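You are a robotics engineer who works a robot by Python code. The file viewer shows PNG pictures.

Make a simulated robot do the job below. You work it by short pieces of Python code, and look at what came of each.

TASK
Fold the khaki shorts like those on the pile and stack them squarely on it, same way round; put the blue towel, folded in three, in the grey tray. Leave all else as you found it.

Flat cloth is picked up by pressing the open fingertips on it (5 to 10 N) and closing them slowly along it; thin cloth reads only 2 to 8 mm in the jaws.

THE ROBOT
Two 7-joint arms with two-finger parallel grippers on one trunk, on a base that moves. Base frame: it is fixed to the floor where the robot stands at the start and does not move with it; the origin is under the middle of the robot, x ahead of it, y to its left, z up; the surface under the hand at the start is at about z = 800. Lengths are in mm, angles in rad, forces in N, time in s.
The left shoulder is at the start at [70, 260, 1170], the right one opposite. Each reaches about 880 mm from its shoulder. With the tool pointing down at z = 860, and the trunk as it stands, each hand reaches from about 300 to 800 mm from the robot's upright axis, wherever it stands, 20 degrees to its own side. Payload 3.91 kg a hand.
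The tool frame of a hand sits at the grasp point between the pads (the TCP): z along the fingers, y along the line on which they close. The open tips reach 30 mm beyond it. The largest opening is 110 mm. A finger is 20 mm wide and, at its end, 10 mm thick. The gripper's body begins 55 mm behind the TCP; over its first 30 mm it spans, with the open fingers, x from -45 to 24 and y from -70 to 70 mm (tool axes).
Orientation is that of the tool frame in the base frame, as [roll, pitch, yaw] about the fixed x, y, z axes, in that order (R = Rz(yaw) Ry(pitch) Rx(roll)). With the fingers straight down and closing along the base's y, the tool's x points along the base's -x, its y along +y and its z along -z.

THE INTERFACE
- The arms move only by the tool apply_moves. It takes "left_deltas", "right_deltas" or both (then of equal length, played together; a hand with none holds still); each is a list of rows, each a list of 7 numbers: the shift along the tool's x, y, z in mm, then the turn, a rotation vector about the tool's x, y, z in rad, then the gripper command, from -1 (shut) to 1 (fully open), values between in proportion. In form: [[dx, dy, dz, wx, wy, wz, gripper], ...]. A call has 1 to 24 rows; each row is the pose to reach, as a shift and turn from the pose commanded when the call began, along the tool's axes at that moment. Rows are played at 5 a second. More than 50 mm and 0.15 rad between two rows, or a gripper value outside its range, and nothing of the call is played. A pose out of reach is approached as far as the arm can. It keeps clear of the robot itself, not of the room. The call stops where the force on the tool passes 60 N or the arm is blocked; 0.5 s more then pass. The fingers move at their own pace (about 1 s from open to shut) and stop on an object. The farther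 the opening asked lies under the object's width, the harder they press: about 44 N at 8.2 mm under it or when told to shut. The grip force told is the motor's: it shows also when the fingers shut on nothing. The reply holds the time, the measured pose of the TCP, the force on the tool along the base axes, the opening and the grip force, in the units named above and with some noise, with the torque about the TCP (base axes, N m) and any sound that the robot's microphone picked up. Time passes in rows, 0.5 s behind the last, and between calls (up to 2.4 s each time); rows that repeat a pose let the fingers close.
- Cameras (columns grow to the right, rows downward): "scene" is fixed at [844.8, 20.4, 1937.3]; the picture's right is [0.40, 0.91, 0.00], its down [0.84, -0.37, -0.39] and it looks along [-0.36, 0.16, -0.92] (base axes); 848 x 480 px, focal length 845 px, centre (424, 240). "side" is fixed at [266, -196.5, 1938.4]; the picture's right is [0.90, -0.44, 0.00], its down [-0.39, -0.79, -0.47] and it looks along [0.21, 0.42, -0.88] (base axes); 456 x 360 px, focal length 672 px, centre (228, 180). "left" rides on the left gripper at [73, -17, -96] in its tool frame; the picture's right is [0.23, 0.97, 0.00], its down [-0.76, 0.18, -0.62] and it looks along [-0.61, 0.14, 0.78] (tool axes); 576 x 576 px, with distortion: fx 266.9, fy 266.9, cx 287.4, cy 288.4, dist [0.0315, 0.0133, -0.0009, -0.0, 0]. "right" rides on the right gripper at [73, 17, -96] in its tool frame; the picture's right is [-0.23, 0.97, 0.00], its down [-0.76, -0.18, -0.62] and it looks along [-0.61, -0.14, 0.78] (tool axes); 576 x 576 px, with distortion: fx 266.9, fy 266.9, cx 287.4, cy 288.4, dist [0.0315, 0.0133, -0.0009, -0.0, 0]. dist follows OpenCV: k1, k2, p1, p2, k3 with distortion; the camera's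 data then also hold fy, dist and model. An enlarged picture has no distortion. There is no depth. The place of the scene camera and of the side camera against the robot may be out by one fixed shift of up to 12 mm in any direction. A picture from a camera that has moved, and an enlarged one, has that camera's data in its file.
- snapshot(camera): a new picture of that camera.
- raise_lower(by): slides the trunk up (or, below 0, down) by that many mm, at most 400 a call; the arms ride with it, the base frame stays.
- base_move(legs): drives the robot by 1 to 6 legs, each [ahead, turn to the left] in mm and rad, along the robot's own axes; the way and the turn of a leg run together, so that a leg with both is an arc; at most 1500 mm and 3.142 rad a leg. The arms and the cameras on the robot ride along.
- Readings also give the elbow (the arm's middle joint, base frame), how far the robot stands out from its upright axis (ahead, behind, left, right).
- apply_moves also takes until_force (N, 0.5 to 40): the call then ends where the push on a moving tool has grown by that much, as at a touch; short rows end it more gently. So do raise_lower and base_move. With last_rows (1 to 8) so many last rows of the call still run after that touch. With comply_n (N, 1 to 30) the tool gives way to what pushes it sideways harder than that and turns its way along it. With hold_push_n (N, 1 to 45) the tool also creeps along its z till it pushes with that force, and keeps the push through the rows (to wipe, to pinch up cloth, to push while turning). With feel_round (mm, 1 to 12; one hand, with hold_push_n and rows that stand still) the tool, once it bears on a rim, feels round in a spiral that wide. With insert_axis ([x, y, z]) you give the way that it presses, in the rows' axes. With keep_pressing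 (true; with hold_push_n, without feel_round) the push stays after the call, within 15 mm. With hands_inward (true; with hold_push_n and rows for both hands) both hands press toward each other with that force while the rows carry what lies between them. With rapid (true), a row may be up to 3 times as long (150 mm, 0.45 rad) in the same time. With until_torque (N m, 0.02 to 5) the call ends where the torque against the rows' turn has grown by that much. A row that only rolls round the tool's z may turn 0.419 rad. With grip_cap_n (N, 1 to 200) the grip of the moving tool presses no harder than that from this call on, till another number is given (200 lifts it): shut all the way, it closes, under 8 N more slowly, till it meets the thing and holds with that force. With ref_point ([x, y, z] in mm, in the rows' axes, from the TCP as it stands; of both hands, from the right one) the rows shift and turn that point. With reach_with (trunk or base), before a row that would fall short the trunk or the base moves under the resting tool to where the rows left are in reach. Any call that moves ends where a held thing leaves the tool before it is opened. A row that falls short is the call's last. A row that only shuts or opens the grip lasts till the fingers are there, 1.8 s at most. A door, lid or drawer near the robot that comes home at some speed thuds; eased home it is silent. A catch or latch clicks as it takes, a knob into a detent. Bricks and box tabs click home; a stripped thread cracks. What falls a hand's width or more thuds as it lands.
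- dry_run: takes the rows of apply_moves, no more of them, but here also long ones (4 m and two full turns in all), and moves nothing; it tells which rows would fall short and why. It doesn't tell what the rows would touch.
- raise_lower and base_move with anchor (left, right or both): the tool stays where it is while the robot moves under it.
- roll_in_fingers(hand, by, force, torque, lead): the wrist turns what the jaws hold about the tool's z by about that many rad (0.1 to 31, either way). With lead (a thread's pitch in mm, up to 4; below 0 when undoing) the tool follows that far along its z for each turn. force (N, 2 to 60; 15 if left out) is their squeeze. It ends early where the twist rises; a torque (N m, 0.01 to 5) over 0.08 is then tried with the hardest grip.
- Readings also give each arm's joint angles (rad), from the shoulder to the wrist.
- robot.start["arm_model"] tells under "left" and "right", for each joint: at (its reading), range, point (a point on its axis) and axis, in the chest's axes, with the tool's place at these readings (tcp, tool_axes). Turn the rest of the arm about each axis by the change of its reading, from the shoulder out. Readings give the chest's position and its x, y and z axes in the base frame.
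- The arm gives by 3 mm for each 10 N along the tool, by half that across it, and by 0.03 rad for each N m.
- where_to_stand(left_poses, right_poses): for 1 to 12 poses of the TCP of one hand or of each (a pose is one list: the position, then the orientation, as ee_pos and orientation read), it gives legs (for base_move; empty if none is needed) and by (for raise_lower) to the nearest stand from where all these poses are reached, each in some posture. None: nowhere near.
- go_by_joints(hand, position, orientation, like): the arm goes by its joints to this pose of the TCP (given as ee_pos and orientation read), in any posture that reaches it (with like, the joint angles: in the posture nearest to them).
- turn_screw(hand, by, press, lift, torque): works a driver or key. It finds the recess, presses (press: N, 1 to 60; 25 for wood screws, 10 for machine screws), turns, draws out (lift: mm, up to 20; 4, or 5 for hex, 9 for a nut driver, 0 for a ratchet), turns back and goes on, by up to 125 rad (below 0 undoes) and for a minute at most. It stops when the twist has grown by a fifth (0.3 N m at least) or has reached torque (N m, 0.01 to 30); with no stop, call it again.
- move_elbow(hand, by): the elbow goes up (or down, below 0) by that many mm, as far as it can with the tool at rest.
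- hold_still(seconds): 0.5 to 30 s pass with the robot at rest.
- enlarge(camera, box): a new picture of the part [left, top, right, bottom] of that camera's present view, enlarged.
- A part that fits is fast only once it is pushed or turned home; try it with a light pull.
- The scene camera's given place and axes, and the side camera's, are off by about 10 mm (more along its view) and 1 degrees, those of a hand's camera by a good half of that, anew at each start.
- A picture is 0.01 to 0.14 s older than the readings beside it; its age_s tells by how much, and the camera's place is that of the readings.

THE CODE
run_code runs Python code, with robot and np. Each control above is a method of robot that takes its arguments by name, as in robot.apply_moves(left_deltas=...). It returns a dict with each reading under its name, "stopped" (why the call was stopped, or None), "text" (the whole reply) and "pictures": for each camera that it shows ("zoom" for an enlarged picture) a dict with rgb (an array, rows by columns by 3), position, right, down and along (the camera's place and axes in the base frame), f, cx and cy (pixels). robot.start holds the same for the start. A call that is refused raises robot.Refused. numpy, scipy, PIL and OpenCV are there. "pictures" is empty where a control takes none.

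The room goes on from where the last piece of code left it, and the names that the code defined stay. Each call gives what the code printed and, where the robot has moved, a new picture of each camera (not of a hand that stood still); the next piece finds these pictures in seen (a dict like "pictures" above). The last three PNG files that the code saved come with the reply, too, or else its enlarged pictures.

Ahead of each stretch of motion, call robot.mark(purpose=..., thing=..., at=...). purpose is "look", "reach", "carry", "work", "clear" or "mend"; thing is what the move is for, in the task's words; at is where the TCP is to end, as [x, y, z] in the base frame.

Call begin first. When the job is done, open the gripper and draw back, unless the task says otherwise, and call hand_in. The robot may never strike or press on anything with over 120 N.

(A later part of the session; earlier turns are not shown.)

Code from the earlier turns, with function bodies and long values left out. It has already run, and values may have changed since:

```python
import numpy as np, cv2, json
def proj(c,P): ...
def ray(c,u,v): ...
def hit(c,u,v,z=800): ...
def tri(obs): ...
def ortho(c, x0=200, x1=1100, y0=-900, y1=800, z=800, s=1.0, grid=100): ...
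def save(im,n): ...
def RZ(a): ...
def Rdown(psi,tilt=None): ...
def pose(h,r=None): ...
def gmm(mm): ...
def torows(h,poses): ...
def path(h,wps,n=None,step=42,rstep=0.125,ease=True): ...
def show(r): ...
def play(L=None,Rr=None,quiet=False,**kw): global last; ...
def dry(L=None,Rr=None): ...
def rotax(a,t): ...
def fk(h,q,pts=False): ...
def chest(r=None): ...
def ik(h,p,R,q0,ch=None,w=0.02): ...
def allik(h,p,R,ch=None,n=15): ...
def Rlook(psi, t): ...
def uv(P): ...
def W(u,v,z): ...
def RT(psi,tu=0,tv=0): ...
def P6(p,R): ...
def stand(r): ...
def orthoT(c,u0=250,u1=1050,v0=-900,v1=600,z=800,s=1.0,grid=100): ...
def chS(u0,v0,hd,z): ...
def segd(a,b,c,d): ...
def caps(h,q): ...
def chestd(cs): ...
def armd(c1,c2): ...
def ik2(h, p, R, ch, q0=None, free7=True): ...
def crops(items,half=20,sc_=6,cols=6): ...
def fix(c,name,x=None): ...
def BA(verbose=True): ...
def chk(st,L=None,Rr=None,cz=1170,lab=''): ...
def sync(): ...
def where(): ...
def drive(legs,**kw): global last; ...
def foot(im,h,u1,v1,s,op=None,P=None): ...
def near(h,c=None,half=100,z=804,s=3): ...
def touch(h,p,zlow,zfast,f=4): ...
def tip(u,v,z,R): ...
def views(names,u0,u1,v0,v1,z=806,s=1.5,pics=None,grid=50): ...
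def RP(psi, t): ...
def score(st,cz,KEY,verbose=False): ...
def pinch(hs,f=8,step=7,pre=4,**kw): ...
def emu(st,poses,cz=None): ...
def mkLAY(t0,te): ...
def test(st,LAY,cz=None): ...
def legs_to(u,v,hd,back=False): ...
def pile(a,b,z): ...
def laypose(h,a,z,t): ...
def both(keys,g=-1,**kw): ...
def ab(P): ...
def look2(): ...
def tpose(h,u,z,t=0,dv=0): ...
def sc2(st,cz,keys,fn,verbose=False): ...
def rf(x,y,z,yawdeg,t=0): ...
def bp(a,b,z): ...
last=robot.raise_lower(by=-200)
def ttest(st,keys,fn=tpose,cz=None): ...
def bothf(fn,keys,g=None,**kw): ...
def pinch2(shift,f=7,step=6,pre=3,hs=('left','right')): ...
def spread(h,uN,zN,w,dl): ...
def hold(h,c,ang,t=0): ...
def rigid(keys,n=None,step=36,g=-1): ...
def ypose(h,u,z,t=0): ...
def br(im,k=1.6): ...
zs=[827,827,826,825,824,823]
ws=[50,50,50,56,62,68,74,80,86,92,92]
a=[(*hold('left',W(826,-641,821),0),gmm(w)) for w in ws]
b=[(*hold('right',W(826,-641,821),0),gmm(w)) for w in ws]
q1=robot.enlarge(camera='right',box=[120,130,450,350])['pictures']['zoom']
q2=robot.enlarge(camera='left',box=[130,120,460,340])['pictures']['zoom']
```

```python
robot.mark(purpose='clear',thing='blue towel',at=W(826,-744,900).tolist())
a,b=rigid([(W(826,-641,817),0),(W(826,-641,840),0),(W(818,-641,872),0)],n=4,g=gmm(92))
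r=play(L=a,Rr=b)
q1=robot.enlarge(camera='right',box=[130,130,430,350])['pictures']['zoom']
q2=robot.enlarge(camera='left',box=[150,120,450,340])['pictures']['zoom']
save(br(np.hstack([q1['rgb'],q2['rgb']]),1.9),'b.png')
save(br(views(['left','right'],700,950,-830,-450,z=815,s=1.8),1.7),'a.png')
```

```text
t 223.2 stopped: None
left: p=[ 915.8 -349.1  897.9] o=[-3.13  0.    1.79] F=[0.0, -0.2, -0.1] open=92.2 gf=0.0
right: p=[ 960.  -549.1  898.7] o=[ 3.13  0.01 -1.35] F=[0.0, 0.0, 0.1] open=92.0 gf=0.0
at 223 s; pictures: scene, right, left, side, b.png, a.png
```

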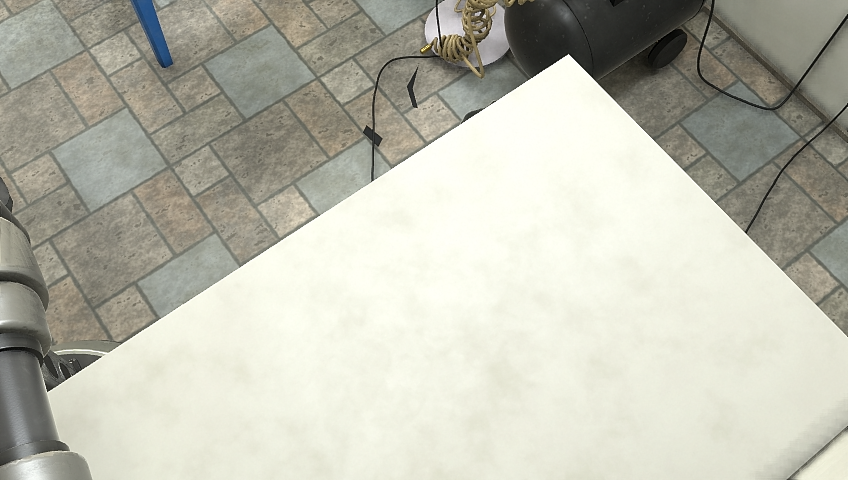

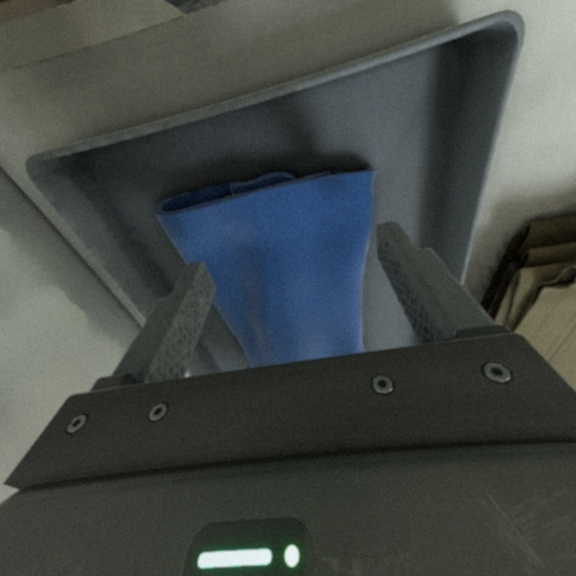

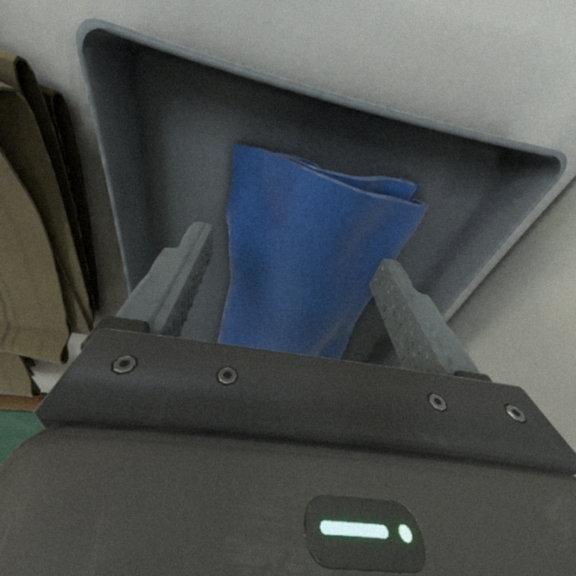

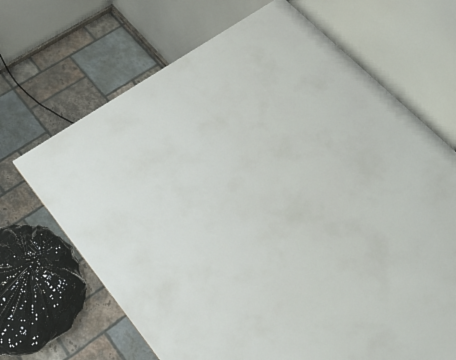

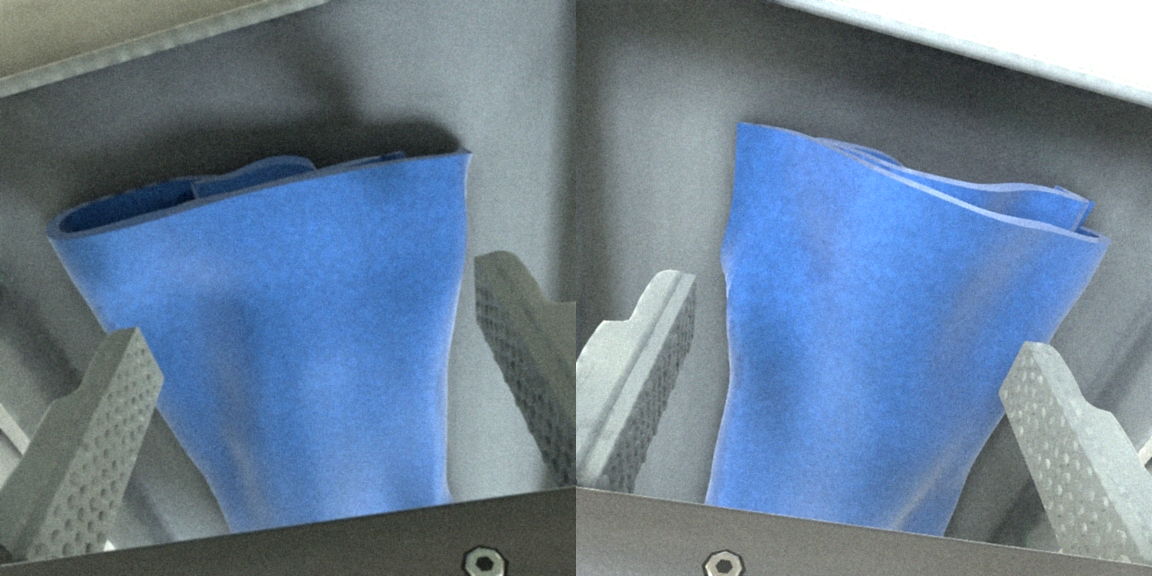

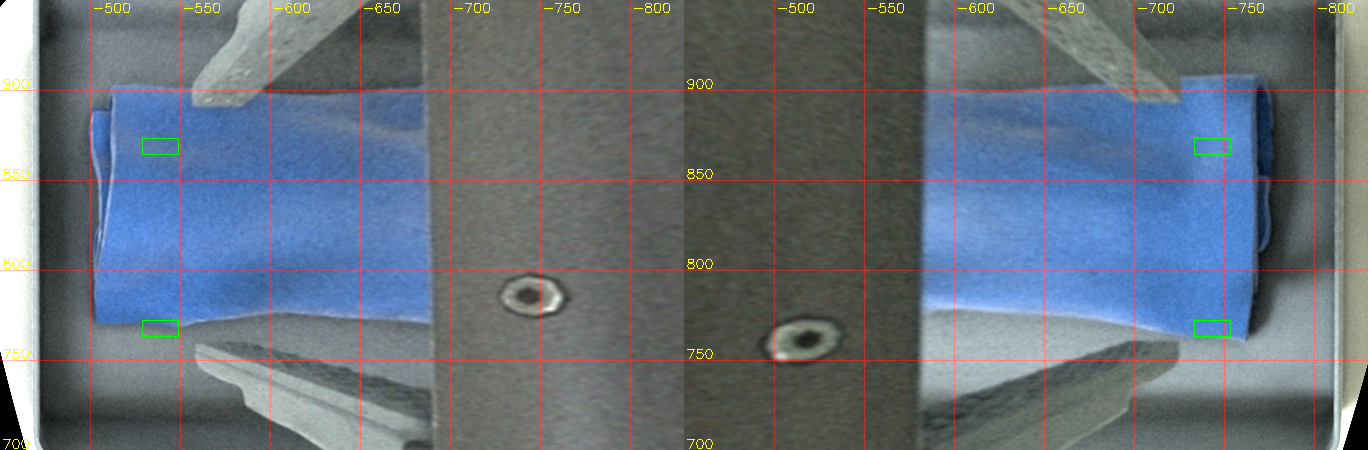

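```python
def avgzoom(cam,box,n=4):
    zs=[robot.enlarge(camera=cam,box=box)['pictures']['zoom'] for i in range(n)]
    d=dict(zs[0]);d['rgb']=np.mean([z['rgb'] for z in zs],0).astype(np.uint8);return d
A=[avgzoom('right',[145,140,265,260]),avgzoom('right',[260,120,380,240])]
B=[avgzoom('left',[225,115,335,225]),avgzoom('left',[325,135,435,245])]
save(br(np.hstack([z['rgb'] for z in A]),2.0),'a.png');save(br(np.hstack([z['rgb'] for z in B]),2.0),'b.png')
```

```text
at 223 s; pictures: a.png, b.png
```

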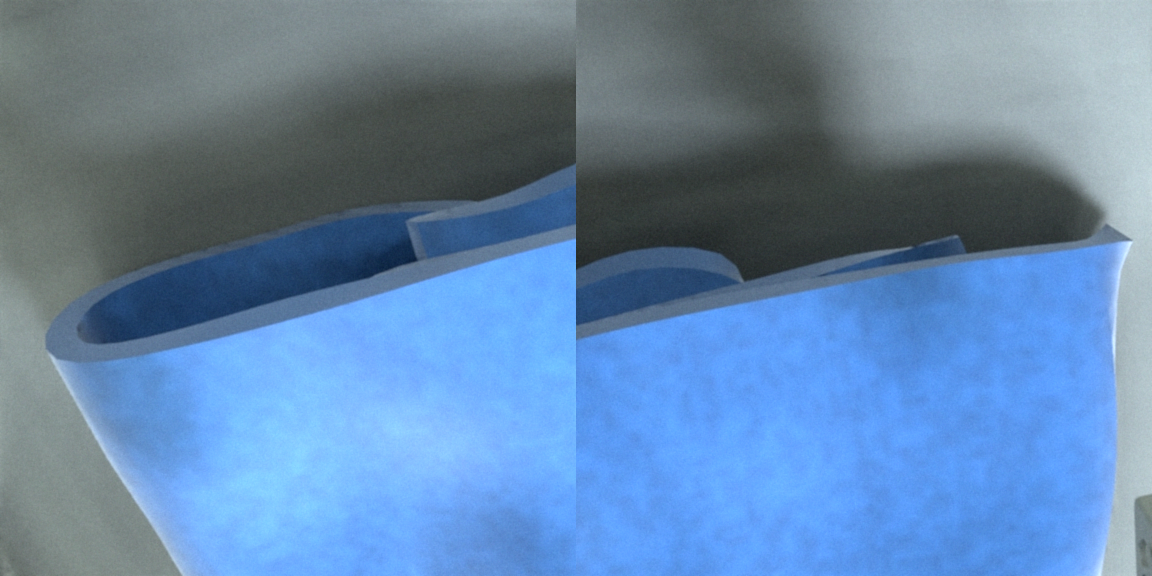

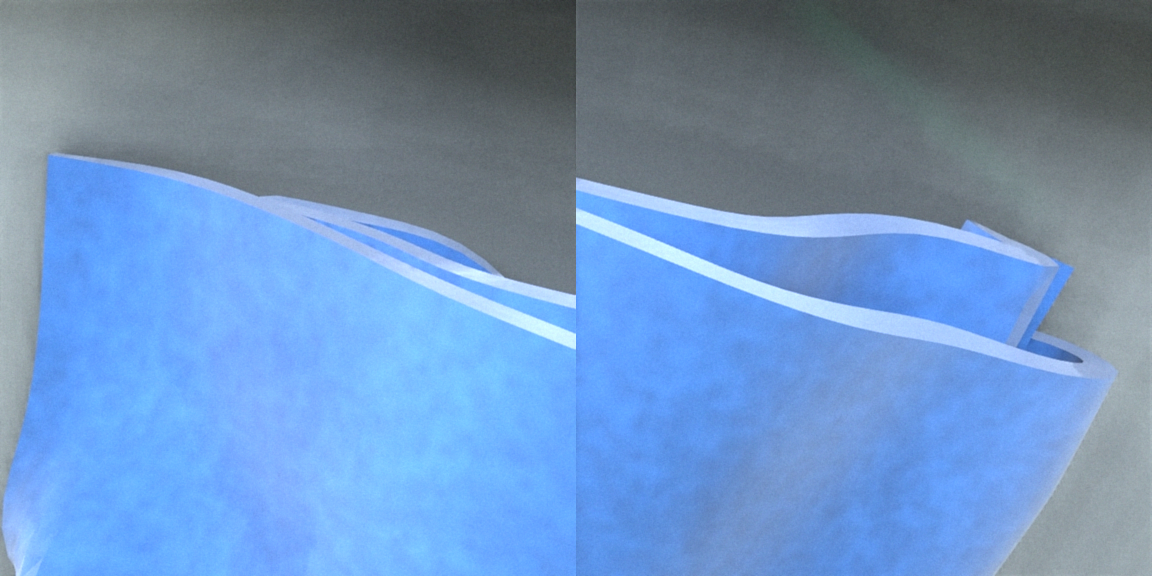

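```python
from PIL import Image
for c in ('left','right'):
    p=robot.snapshot(camera=c)['pictures'][c]
    Image.fromarray(p['rgb']).resize((1152,1152),Image.BICUBIC).save(f'cur_{c}.png')
```

```text
at 223 s; pictures: cur_left.png, cur_right.png
```

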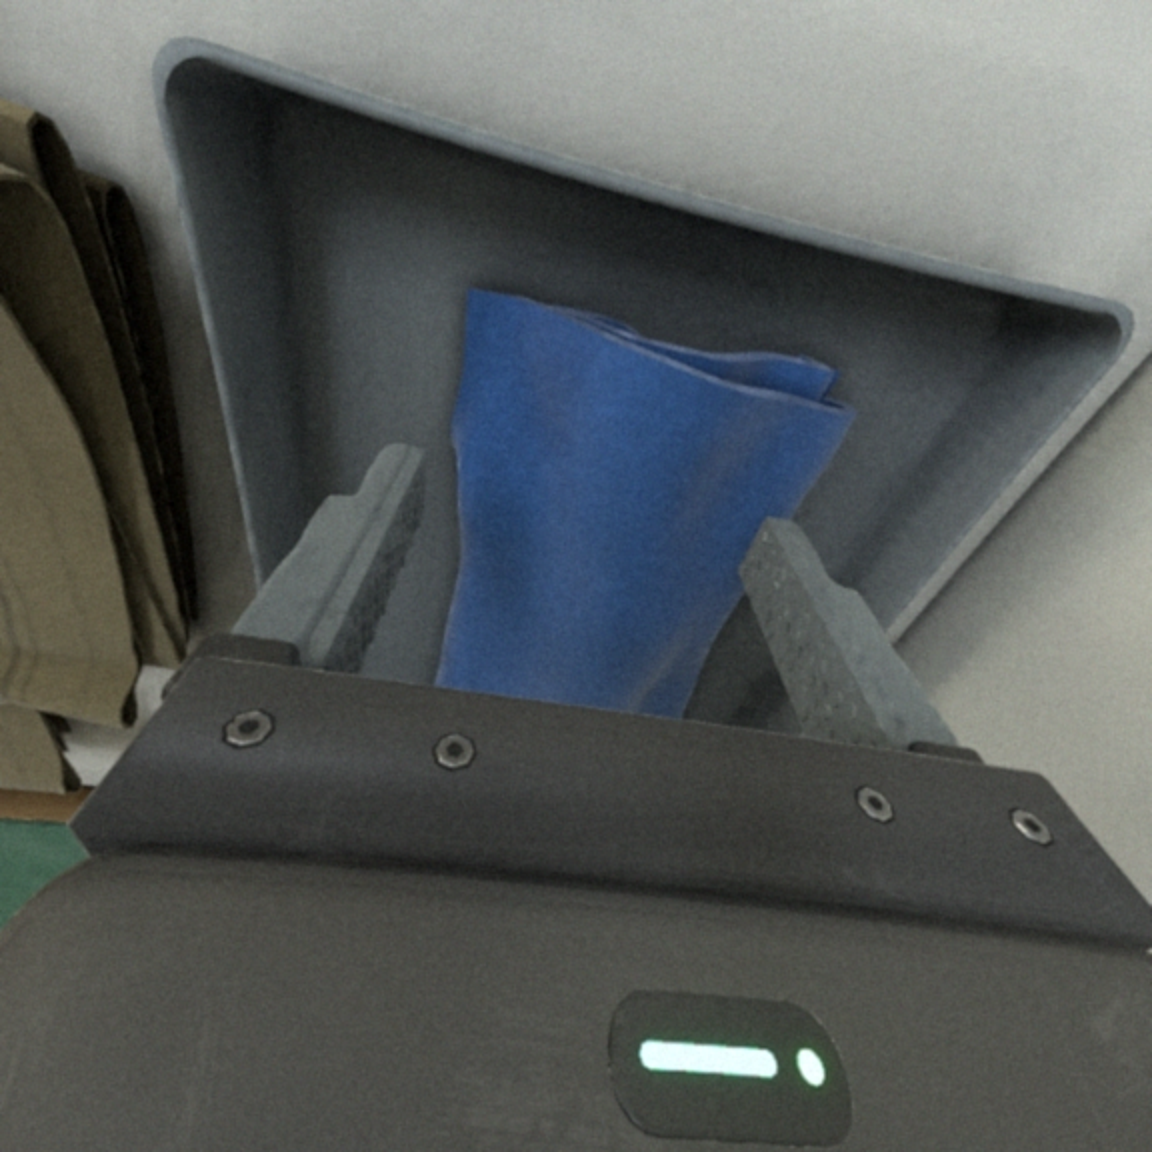

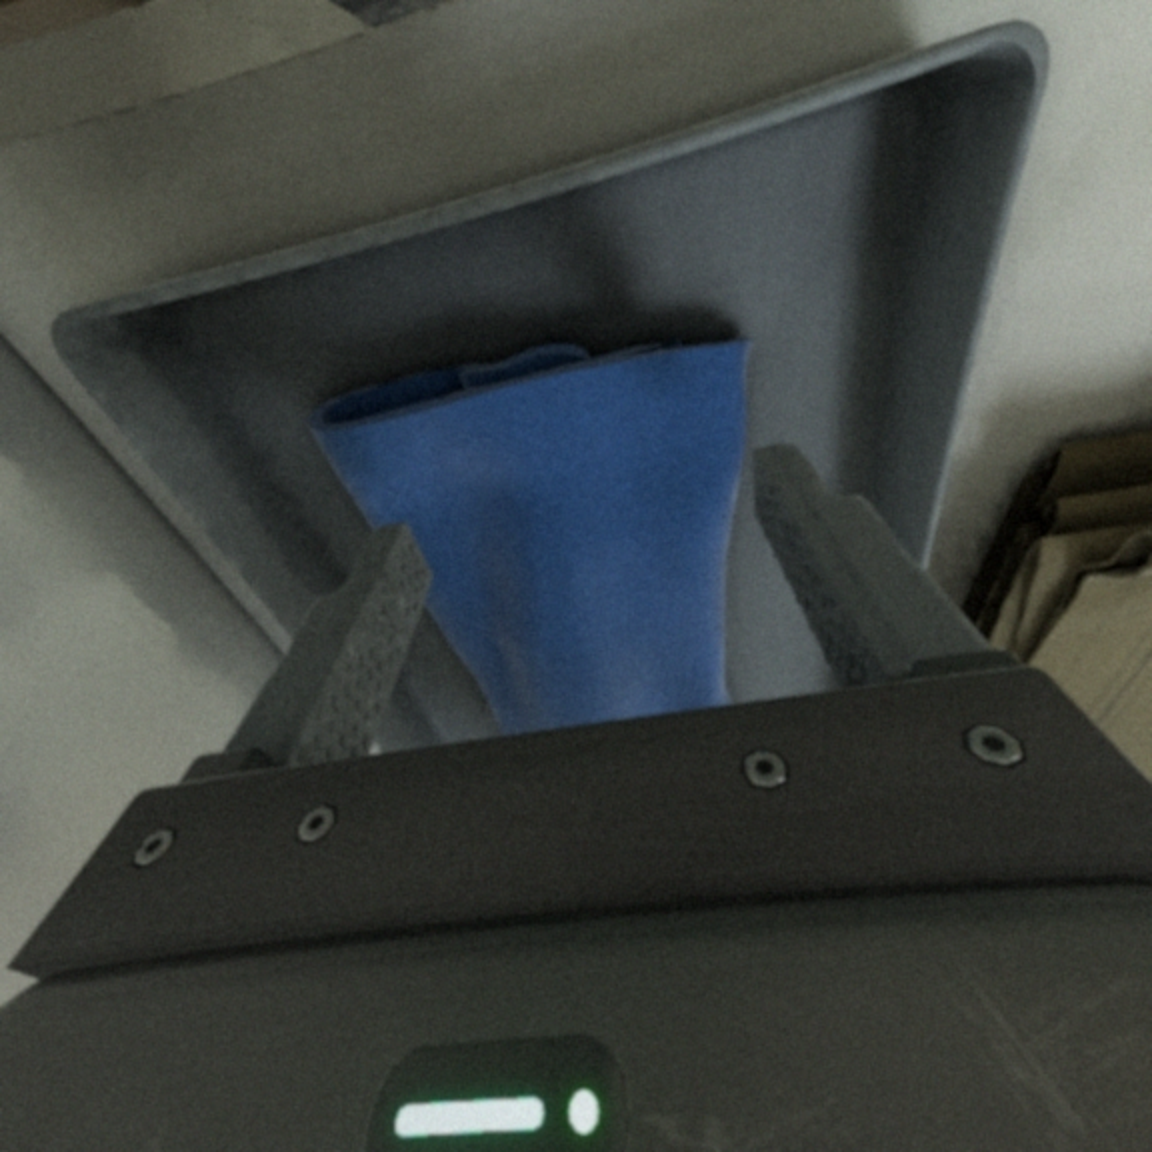

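```python
import inspect
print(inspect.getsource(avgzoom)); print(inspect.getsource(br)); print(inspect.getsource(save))
zl=avgzoom('left',[220,120,440,240]); zr=avgzoom('right',[145,140,385,240])
print(type(zl))
```

```text
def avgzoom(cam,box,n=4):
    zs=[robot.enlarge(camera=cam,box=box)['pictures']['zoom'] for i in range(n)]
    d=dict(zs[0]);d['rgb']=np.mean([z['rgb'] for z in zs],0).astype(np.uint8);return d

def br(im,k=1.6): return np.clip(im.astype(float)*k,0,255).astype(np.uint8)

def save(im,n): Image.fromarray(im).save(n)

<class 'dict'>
at 223 s; pictures: 503_zoom.png, 504_zoom.png, 505_zoom.png
```

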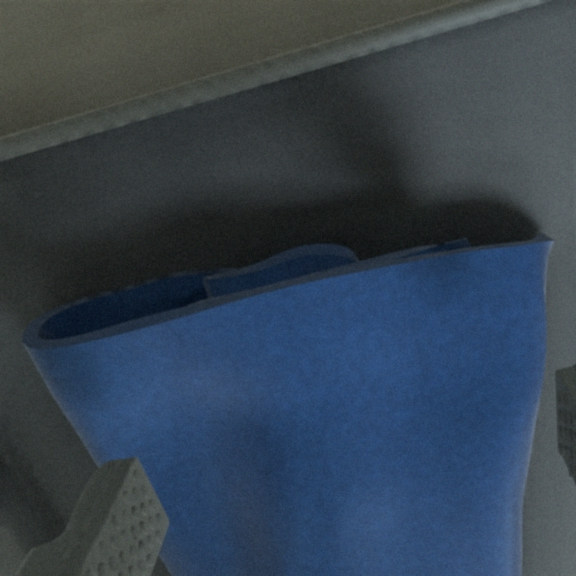

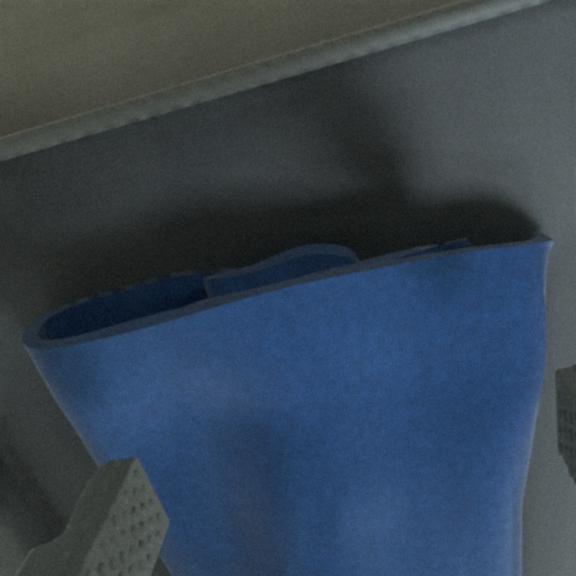

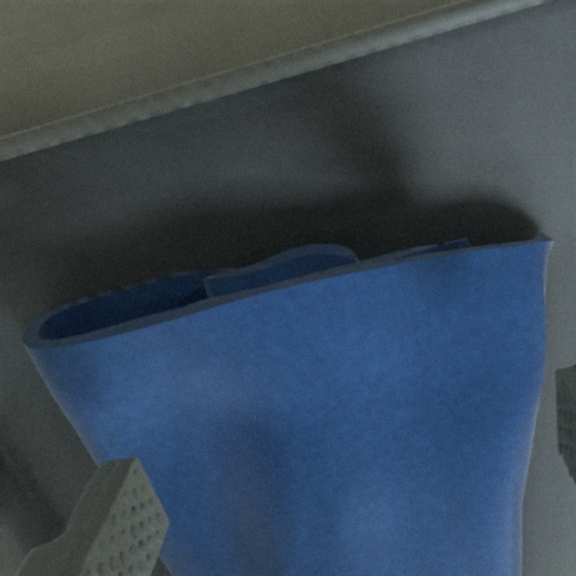

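```python
def up(a,k): return np.array(Image.fromarray(a).resize((int(a.shape[1]*k),int(a.shape[0]*k)),Image.BICUBIC))
zl=avgzoom('left',[225,80,440,295],n=6); zr=avgzoom('right',[145,70,385,310],n=6)
save(up(br(zl['rgb'],1.8)[150:400],2.6),'zl.png'); save(up(br(zr['rgb'],2.6)[200:400],2.6),'zr.png')
save(views(['left','right'],690,960,-830,-450,z=812,s=2),'top.png')
```

```text
at 223 s; pictures: zl.png, zr.png, top.png
```

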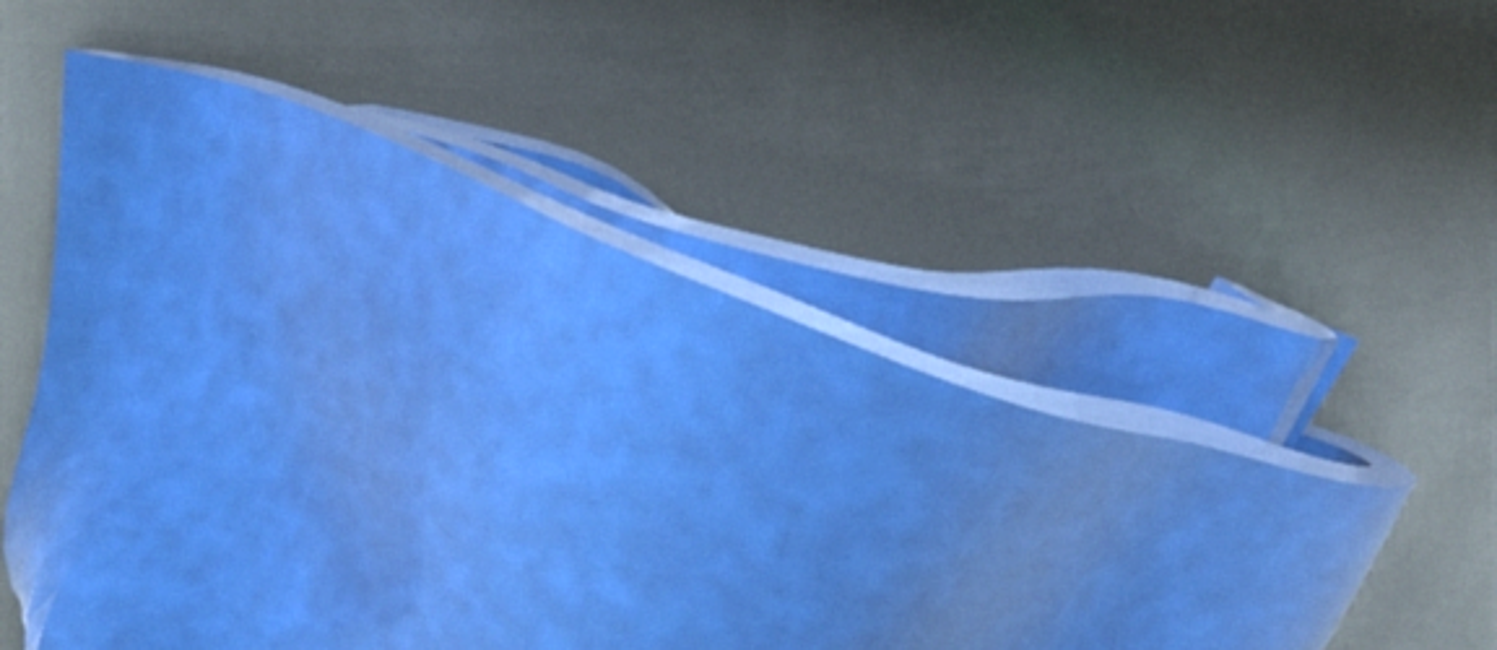

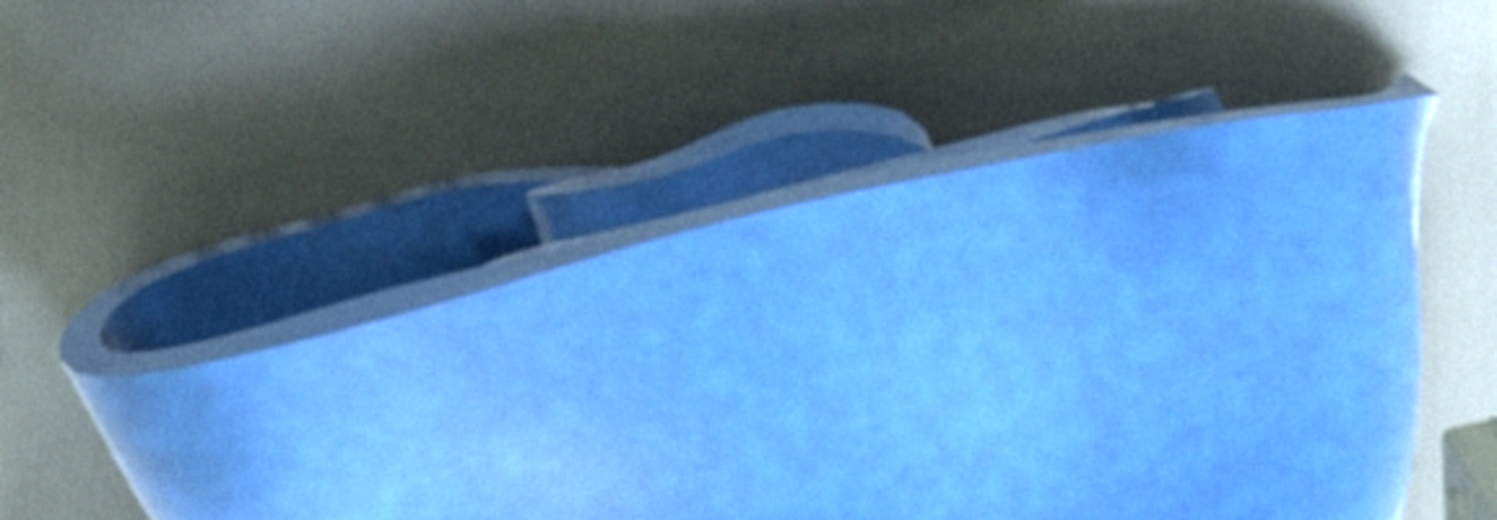

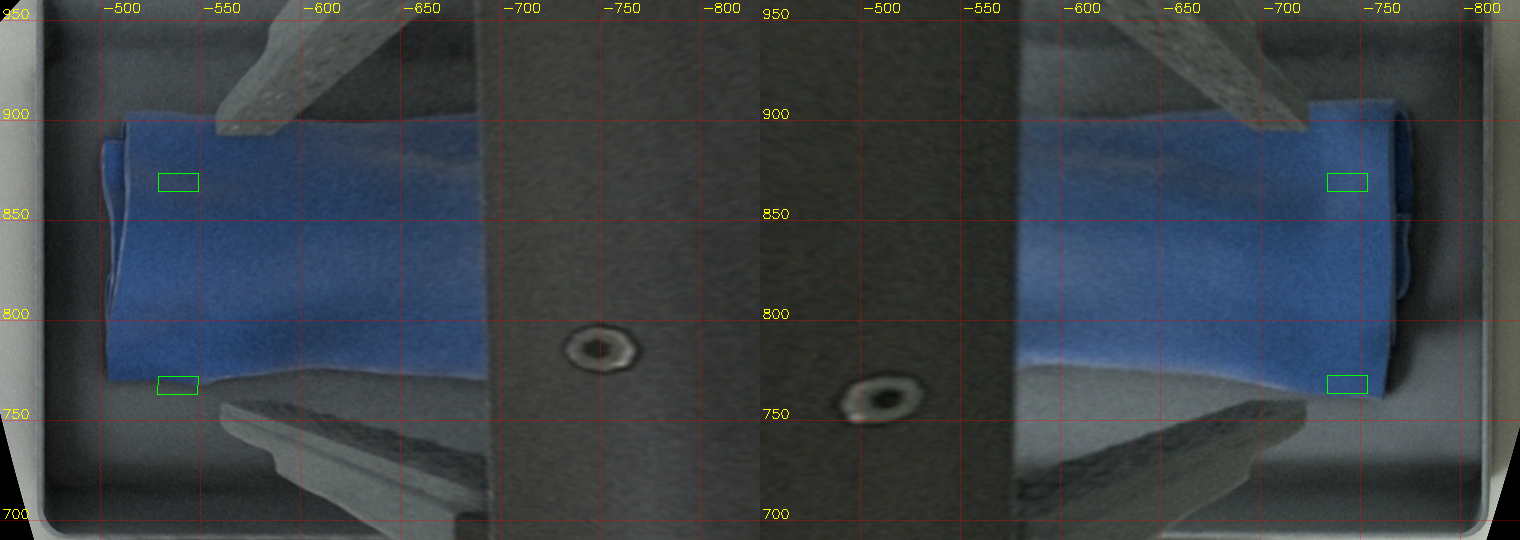

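```python
import linecache, time, os
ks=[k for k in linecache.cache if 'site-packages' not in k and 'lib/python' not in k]
print(len(ks),ks[-5:])
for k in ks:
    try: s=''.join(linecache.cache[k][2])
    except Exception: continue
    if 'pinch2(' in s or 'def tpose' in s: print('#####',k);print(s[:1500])
a=robot.snapshot(camera='scene')['pictures']['scene']['rgb'];b=robot.snapshot(camera='side')['pictures']['side']['rgb']
save(a,'sc.png');save(up(b,2),'sd.png')
print(len(os.listdir('.')))
```

```text
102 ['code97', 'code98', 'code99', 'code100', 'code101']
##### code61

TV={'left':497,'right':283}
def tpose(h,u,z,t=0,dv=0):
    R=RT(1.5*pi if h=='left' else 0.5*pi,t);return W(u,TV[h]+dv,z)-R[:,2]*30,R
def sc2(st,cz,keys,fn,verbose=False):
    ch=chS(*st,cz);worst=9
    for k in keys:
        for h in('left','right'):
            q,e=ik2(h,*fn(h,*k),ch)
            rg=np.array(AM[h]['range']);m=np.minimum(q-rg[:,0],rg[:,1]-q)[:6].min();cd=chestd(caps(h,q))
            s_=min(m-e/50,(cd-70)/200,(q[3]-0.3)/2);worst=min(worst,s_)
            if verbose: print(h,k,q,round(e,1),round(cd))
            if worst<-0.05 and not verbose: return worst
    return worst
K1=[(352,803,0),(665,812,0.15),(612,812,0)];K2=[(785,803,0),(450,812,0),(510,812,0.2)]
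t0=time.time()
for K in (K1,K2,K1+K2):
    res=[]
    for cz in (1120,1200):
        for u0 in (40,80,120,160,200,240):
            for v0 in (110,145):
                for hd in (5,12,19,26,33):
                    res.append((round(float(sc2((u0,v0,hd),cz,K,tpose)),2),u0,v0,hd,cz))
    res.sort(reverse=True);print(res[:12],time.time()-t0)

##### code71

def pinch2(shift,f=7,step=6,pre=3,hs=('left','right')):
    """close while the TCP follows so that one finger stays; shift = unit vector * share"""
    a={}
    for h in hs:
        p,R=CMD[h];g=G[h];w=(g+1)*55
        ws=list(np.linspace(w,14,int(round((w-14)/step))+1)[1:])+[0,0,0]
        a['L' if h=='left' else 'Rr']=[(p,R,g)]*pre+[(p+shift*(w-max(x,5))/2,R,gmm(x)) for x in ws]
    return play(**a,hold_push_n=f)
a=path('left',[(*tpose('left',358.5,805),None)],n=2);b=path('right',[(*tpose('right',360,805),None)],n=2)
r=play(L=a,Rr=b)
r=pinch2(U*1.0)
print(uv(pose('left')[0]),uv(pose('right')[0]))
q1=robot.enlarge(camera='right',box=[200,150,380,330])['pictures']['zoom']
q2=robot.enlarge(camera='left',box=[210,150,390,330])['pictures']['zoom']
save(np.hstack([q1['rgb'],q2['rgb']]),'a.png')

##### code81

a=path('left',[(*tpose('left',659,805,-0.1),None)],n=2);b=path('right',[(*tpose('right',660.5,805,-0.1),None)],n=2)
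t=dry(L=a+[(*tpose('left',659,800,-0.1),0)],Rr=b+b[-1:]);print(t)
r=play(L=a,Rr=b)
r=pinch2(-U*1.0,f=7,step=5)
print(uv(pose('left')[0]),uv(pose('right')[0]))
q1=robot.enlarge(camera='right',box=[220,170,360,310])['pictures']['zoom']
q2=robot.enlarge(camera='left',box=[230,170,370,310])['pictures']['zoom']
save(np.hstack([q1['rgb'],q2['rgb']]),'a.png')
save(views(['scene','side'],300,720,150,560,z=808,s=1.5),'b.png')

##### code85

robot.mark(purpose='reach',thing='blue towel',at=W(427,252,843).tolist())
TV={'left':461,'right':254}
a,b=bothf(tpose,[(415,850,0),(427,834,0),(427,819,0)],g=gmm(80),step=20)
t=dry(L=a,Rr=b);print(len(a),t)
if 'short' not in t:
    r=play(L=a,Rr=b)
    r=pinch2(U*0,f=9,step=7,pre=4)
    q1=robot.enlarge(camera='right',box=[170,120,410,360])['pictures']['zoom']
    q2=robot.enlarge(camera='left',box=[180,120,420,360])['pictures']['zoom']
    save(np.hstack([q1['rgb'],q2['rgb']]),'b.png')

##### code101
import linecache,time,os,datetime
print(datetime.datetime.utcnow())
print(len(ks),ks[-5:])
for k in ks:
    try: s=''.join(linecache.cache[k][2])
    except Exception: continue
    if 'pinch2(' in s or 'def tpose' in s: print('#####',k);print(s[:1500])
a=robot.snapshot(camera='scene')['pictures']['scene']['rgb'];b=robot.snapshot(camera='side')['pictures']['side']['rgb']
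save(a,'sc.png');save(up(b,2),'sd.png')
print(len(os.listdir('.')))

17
at 223 s; pictures: sc.png, sd.png
```

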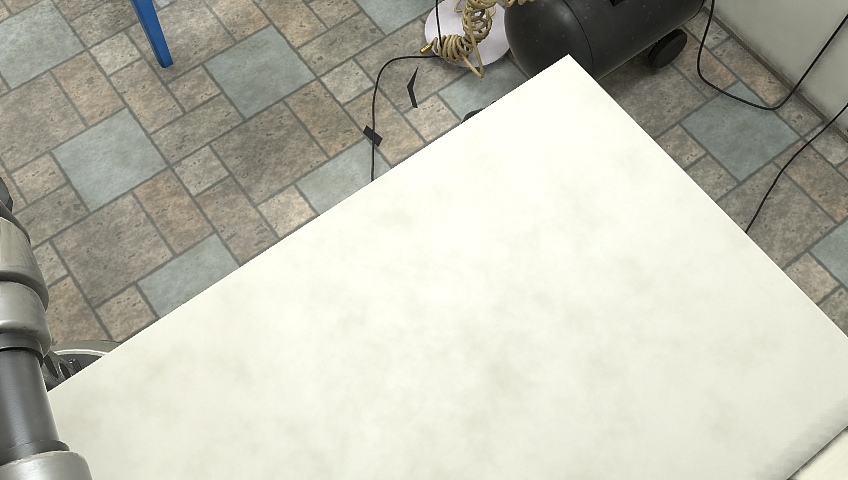

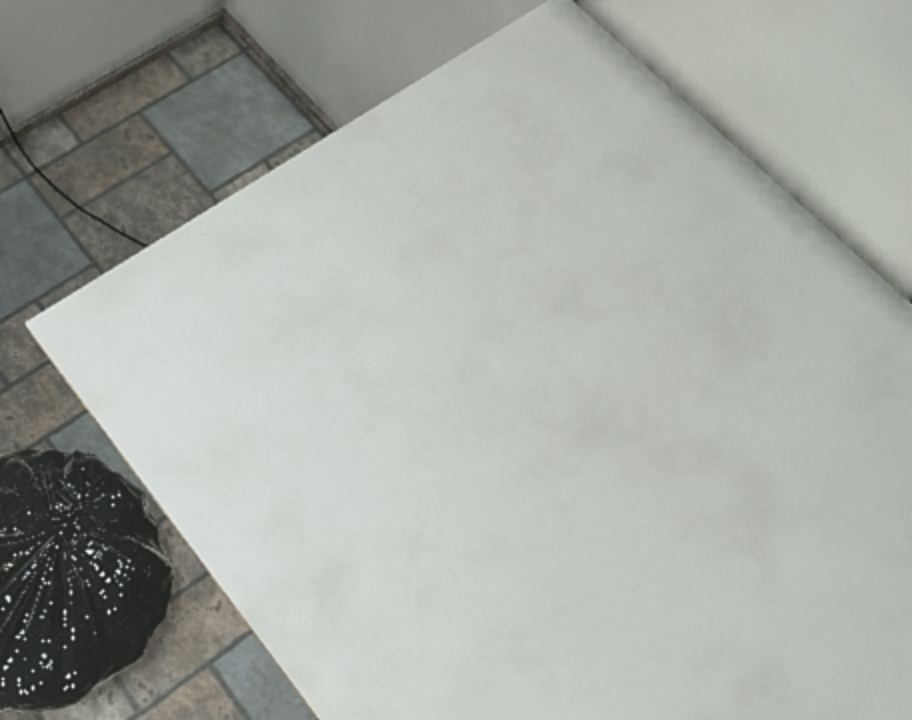

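```python
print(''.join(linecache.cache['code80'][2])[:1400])
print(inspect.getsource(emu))
print(where(),last['chest position'])
for key in [(770,805,0.1),(800,1000,0.3),(850,1150,0.4),(900,1295,0.4),(900,1295,0.6),(900,1295,0.8),(900,1295,1.0),(740,1130,0.4),(740,1130,0.2),(740,1130,0.6),(915,970,0.3),(915,970,0.5),(750,820,0.2)]:
    print(key,ttest(where(),[(780,900,0.1),key],ypose))
```

```text
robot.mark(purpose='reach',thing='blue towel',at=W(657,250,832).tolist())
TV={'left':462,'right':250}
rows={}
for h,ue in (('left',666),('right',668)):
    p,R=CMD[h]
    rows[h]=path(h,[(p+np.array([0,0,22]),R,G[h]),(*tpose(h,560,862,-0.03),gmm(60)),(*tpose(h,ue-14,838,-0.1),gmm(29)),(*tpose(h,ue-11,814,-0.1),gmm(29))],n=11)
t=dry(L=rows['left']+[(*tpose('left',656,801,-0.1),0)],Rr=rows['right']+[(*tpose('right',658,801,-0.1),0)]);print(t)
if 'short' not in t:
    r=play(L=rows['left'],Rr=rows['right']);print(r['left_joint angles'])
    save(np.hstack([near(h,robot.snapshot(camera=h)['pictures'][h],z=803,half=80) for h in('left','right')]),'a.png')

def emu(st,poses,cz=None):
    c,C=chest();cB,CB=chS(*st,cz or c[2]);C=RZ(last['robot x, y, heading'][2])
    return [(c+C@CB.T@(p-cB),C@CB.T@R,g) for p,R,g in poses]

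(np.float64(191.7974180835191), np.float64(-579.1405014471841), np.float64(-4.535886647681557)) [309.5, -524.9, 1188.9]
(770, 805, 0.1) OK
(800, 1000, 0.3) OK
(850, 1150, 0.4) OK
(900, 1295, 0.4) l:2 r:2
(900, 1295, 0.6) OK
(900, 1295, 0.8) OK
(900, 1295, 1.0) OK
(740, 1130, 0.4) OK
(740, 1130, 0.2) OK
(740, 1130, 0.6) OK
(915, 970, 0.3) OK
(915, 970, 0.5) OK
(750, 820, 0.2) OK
at 223 s; pictures: scene, side
```

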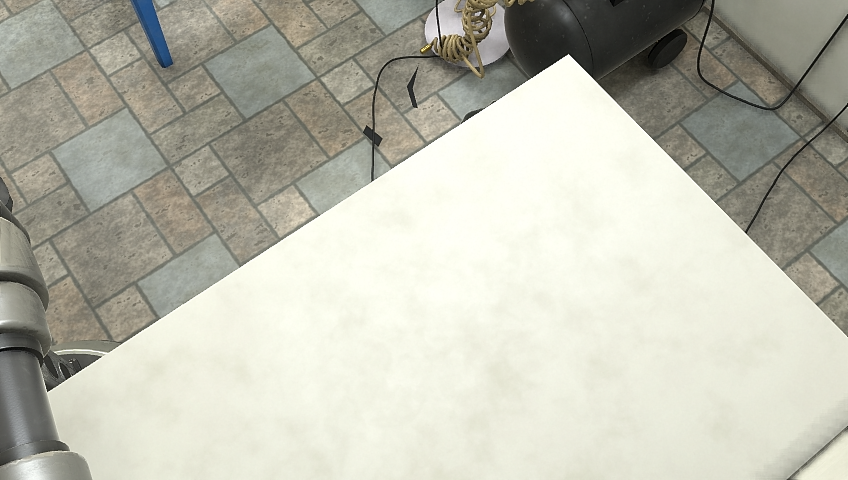

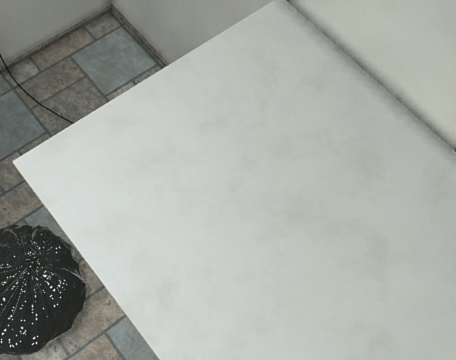

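```python
zrf=fix(zr,'right');zlf=fix(zl,'left')
for nm,c,px,z in (('R corner',zrf,(554,236.5),807),('R crease1',zrf,(469,236.5),812),('L corner',zlf,(25,169),807),('L crease1',zlf,(133,190),812)):
    try: print(nm,np.round(uv(hit(c,*px,z)),1))
    except Exception as e:
        print(nm,np.round(uv(hit(c,px,z)),1))
TV={'left':-535,'right':-735}
UE={'left':767,'right':762}
robot.mark(purpose='mend',thing='blue towel',at=W(765,-735,835).tolist())
rows={h:path(h,[(*tpose(h,UE[h]+14,852,0.07),gmm(45)),(*tpose(h,UE[h]+4,828,0.1),gmm(27))],n=6) for h in('left','right')}
t=dry(L=rows['left'],Rr=rows['right']);print(t)
if 'short' not in t:
    r=play(L=rows['left'],Rr=rows['right'])
    save(br(np.hstack([near(h,robot.snapshot(camera=h)['pictures'][h],z=807,half=70,s=4) for h in('left','right')]),1.6),'a.png')
    q1=avgzoom('right',[180,130,400,330],n=3);q2=avgzoom('left',[190,120,410,320],n=3)
    save(br(np.hstack([q2['rgb'],q1['rgb']]),1.9),'b.png')
```

```text
R corner [ 757.6 -758.5]
R crease1 [ 780.7 -765.5]
L corner [ 769.1 -505.6]
L crease1 [ 794.7 -503.3]
every row is in reach
t 224.8 stopped: None
left: p=[ 865.1 -356.6  854. ] o=[ 3.06 -0.    1.79] F=[0.2, -0.3, 0.1] open=27.0 gf=0.1
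right: p=[ 904.4 -552.8  855.5] o=[-3.05  0.   -1.36] F=[0.3, 0.1, 0.2] open=26.8 gf=0.1
at 225 s; pictures: scene, right, left, side, a.png, b.png
```

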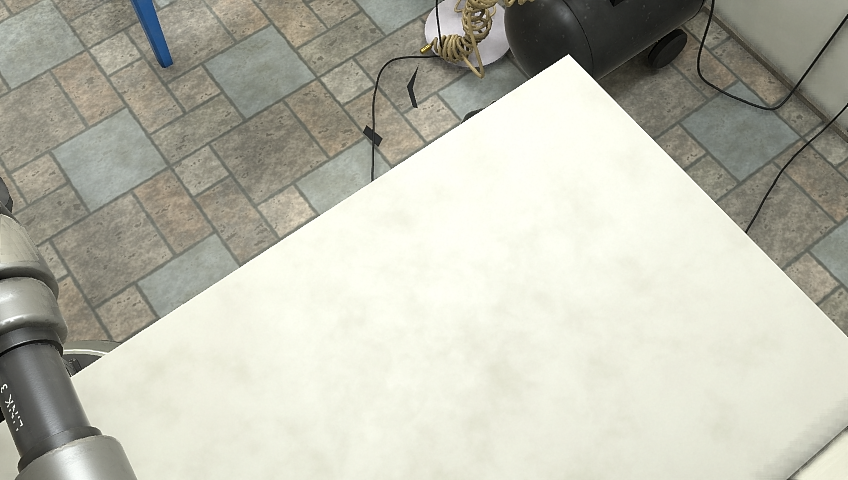

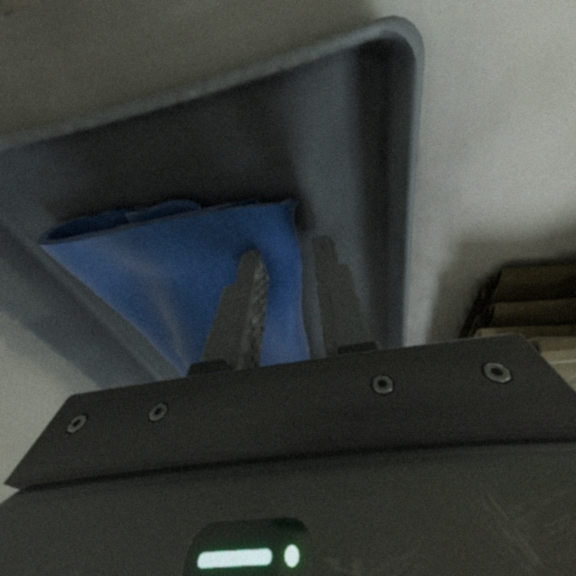

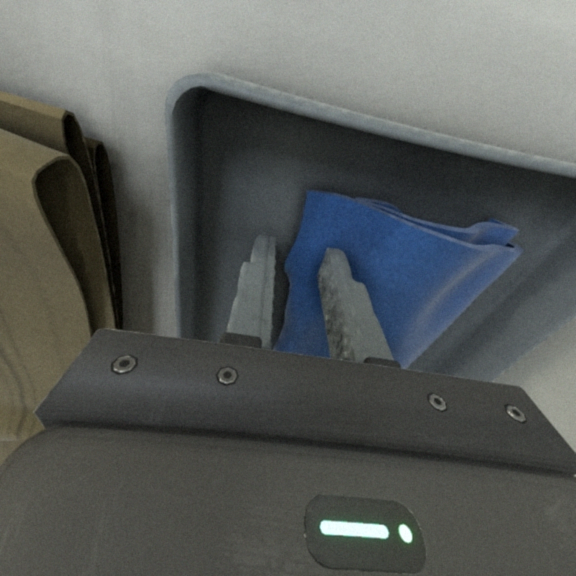

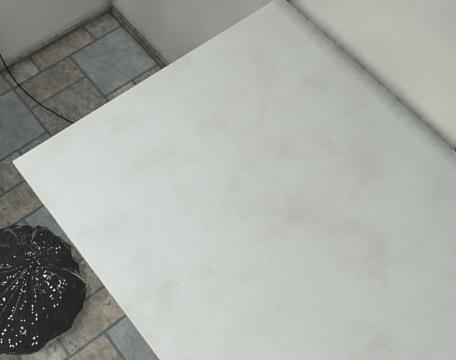

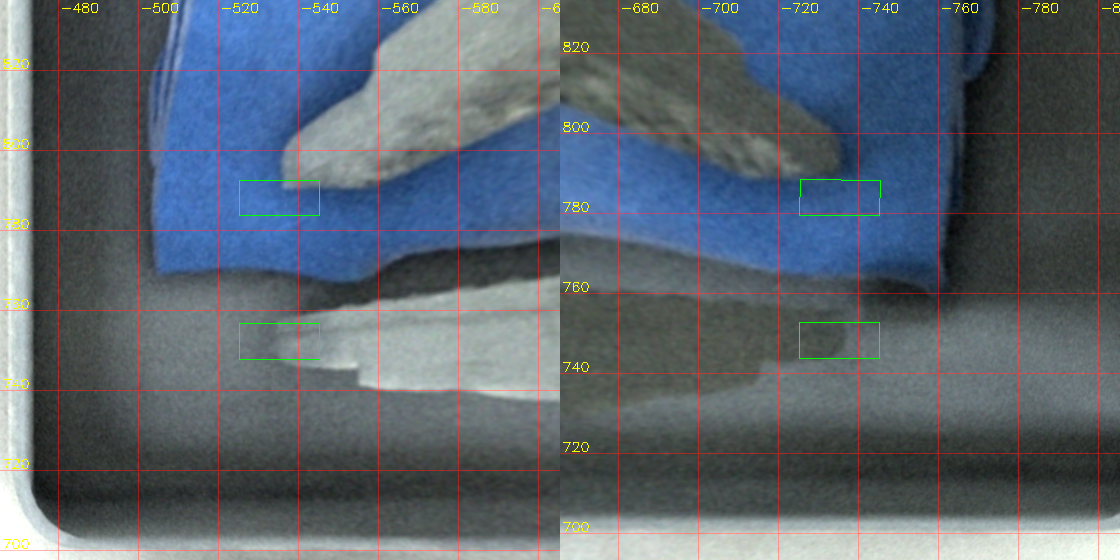

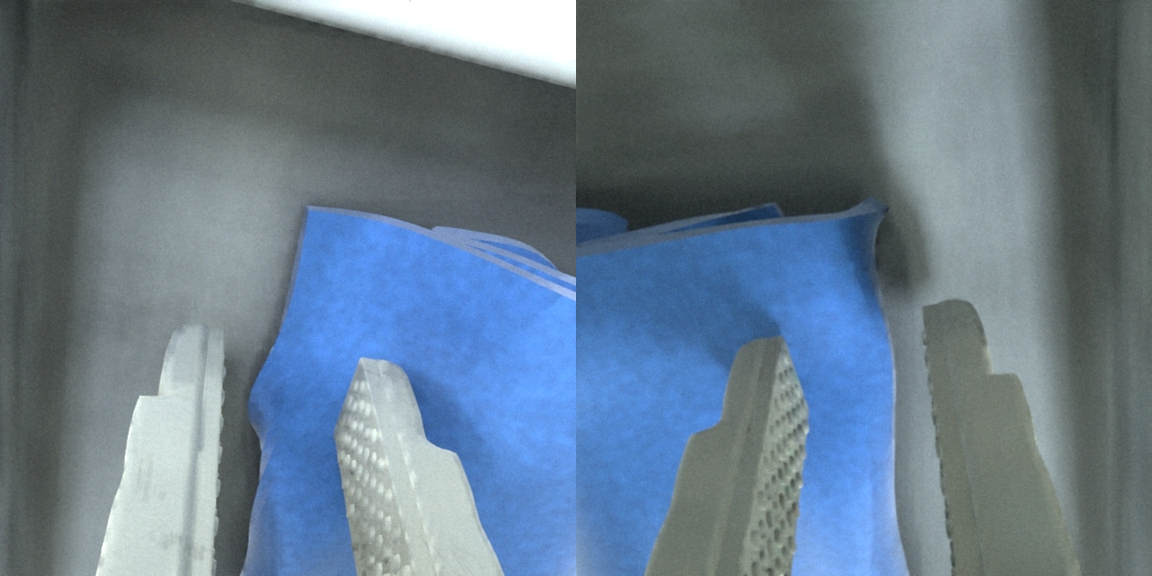

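```python
f1=fix(q1,'right');f2=fix(q2,'left')
def T2(a,pa,b,pb):
    A=np.zeros((3,3));B=np.zeros(3);rs=[]
    for c,px in ((a,pa),(b,pb)):
        d=ray(c,*px);d=d/np.linalg.norm(d);p=np.array(c['position']);M=np.eye(3)-np.outer(d,d);A+=M;B+=M@p;rs.append((M,p))
    X=np.linalg.solve(A,B);return np.round([*uv(X),X[2],np.linalg.norm(rs[0][0]@(X-rs[0][1]))],1)
print('Lcorner',T2(zlf,(25,169),f2,(307,207)))
print('Lcr1',T2(zlf,(133,190),f2,(432,229)))
print('Rcorner',T2(zrf,(554,236.5),f1,(313,208)))
print('Rcr1',T2(zrf,(467,234.5),f1,(202,203)))
zr2=avgzoom('right',[30,90,330,390],n=6);zl2=avgzoom('left',[290,110,530,350],n=6)
save(up(br(zl2['rgb'],1.8)[150:420],2.6),'zl.png'); save(up(br(zr2['rgb'],2.8)[170:400],2.6),'zr.png')
```

```text
Lcorner [ 769.1 -505.3  806.5    0.4]
Lcr1 [ 794.7 -503.3  810.5    0.3]
Rcorner [ 757.9 -759.3  807.8    0.5]
Rcr1 [ 780.5 -764.5  806.     0.3]
at 225 s; pictures: zl.png, zr.png
```

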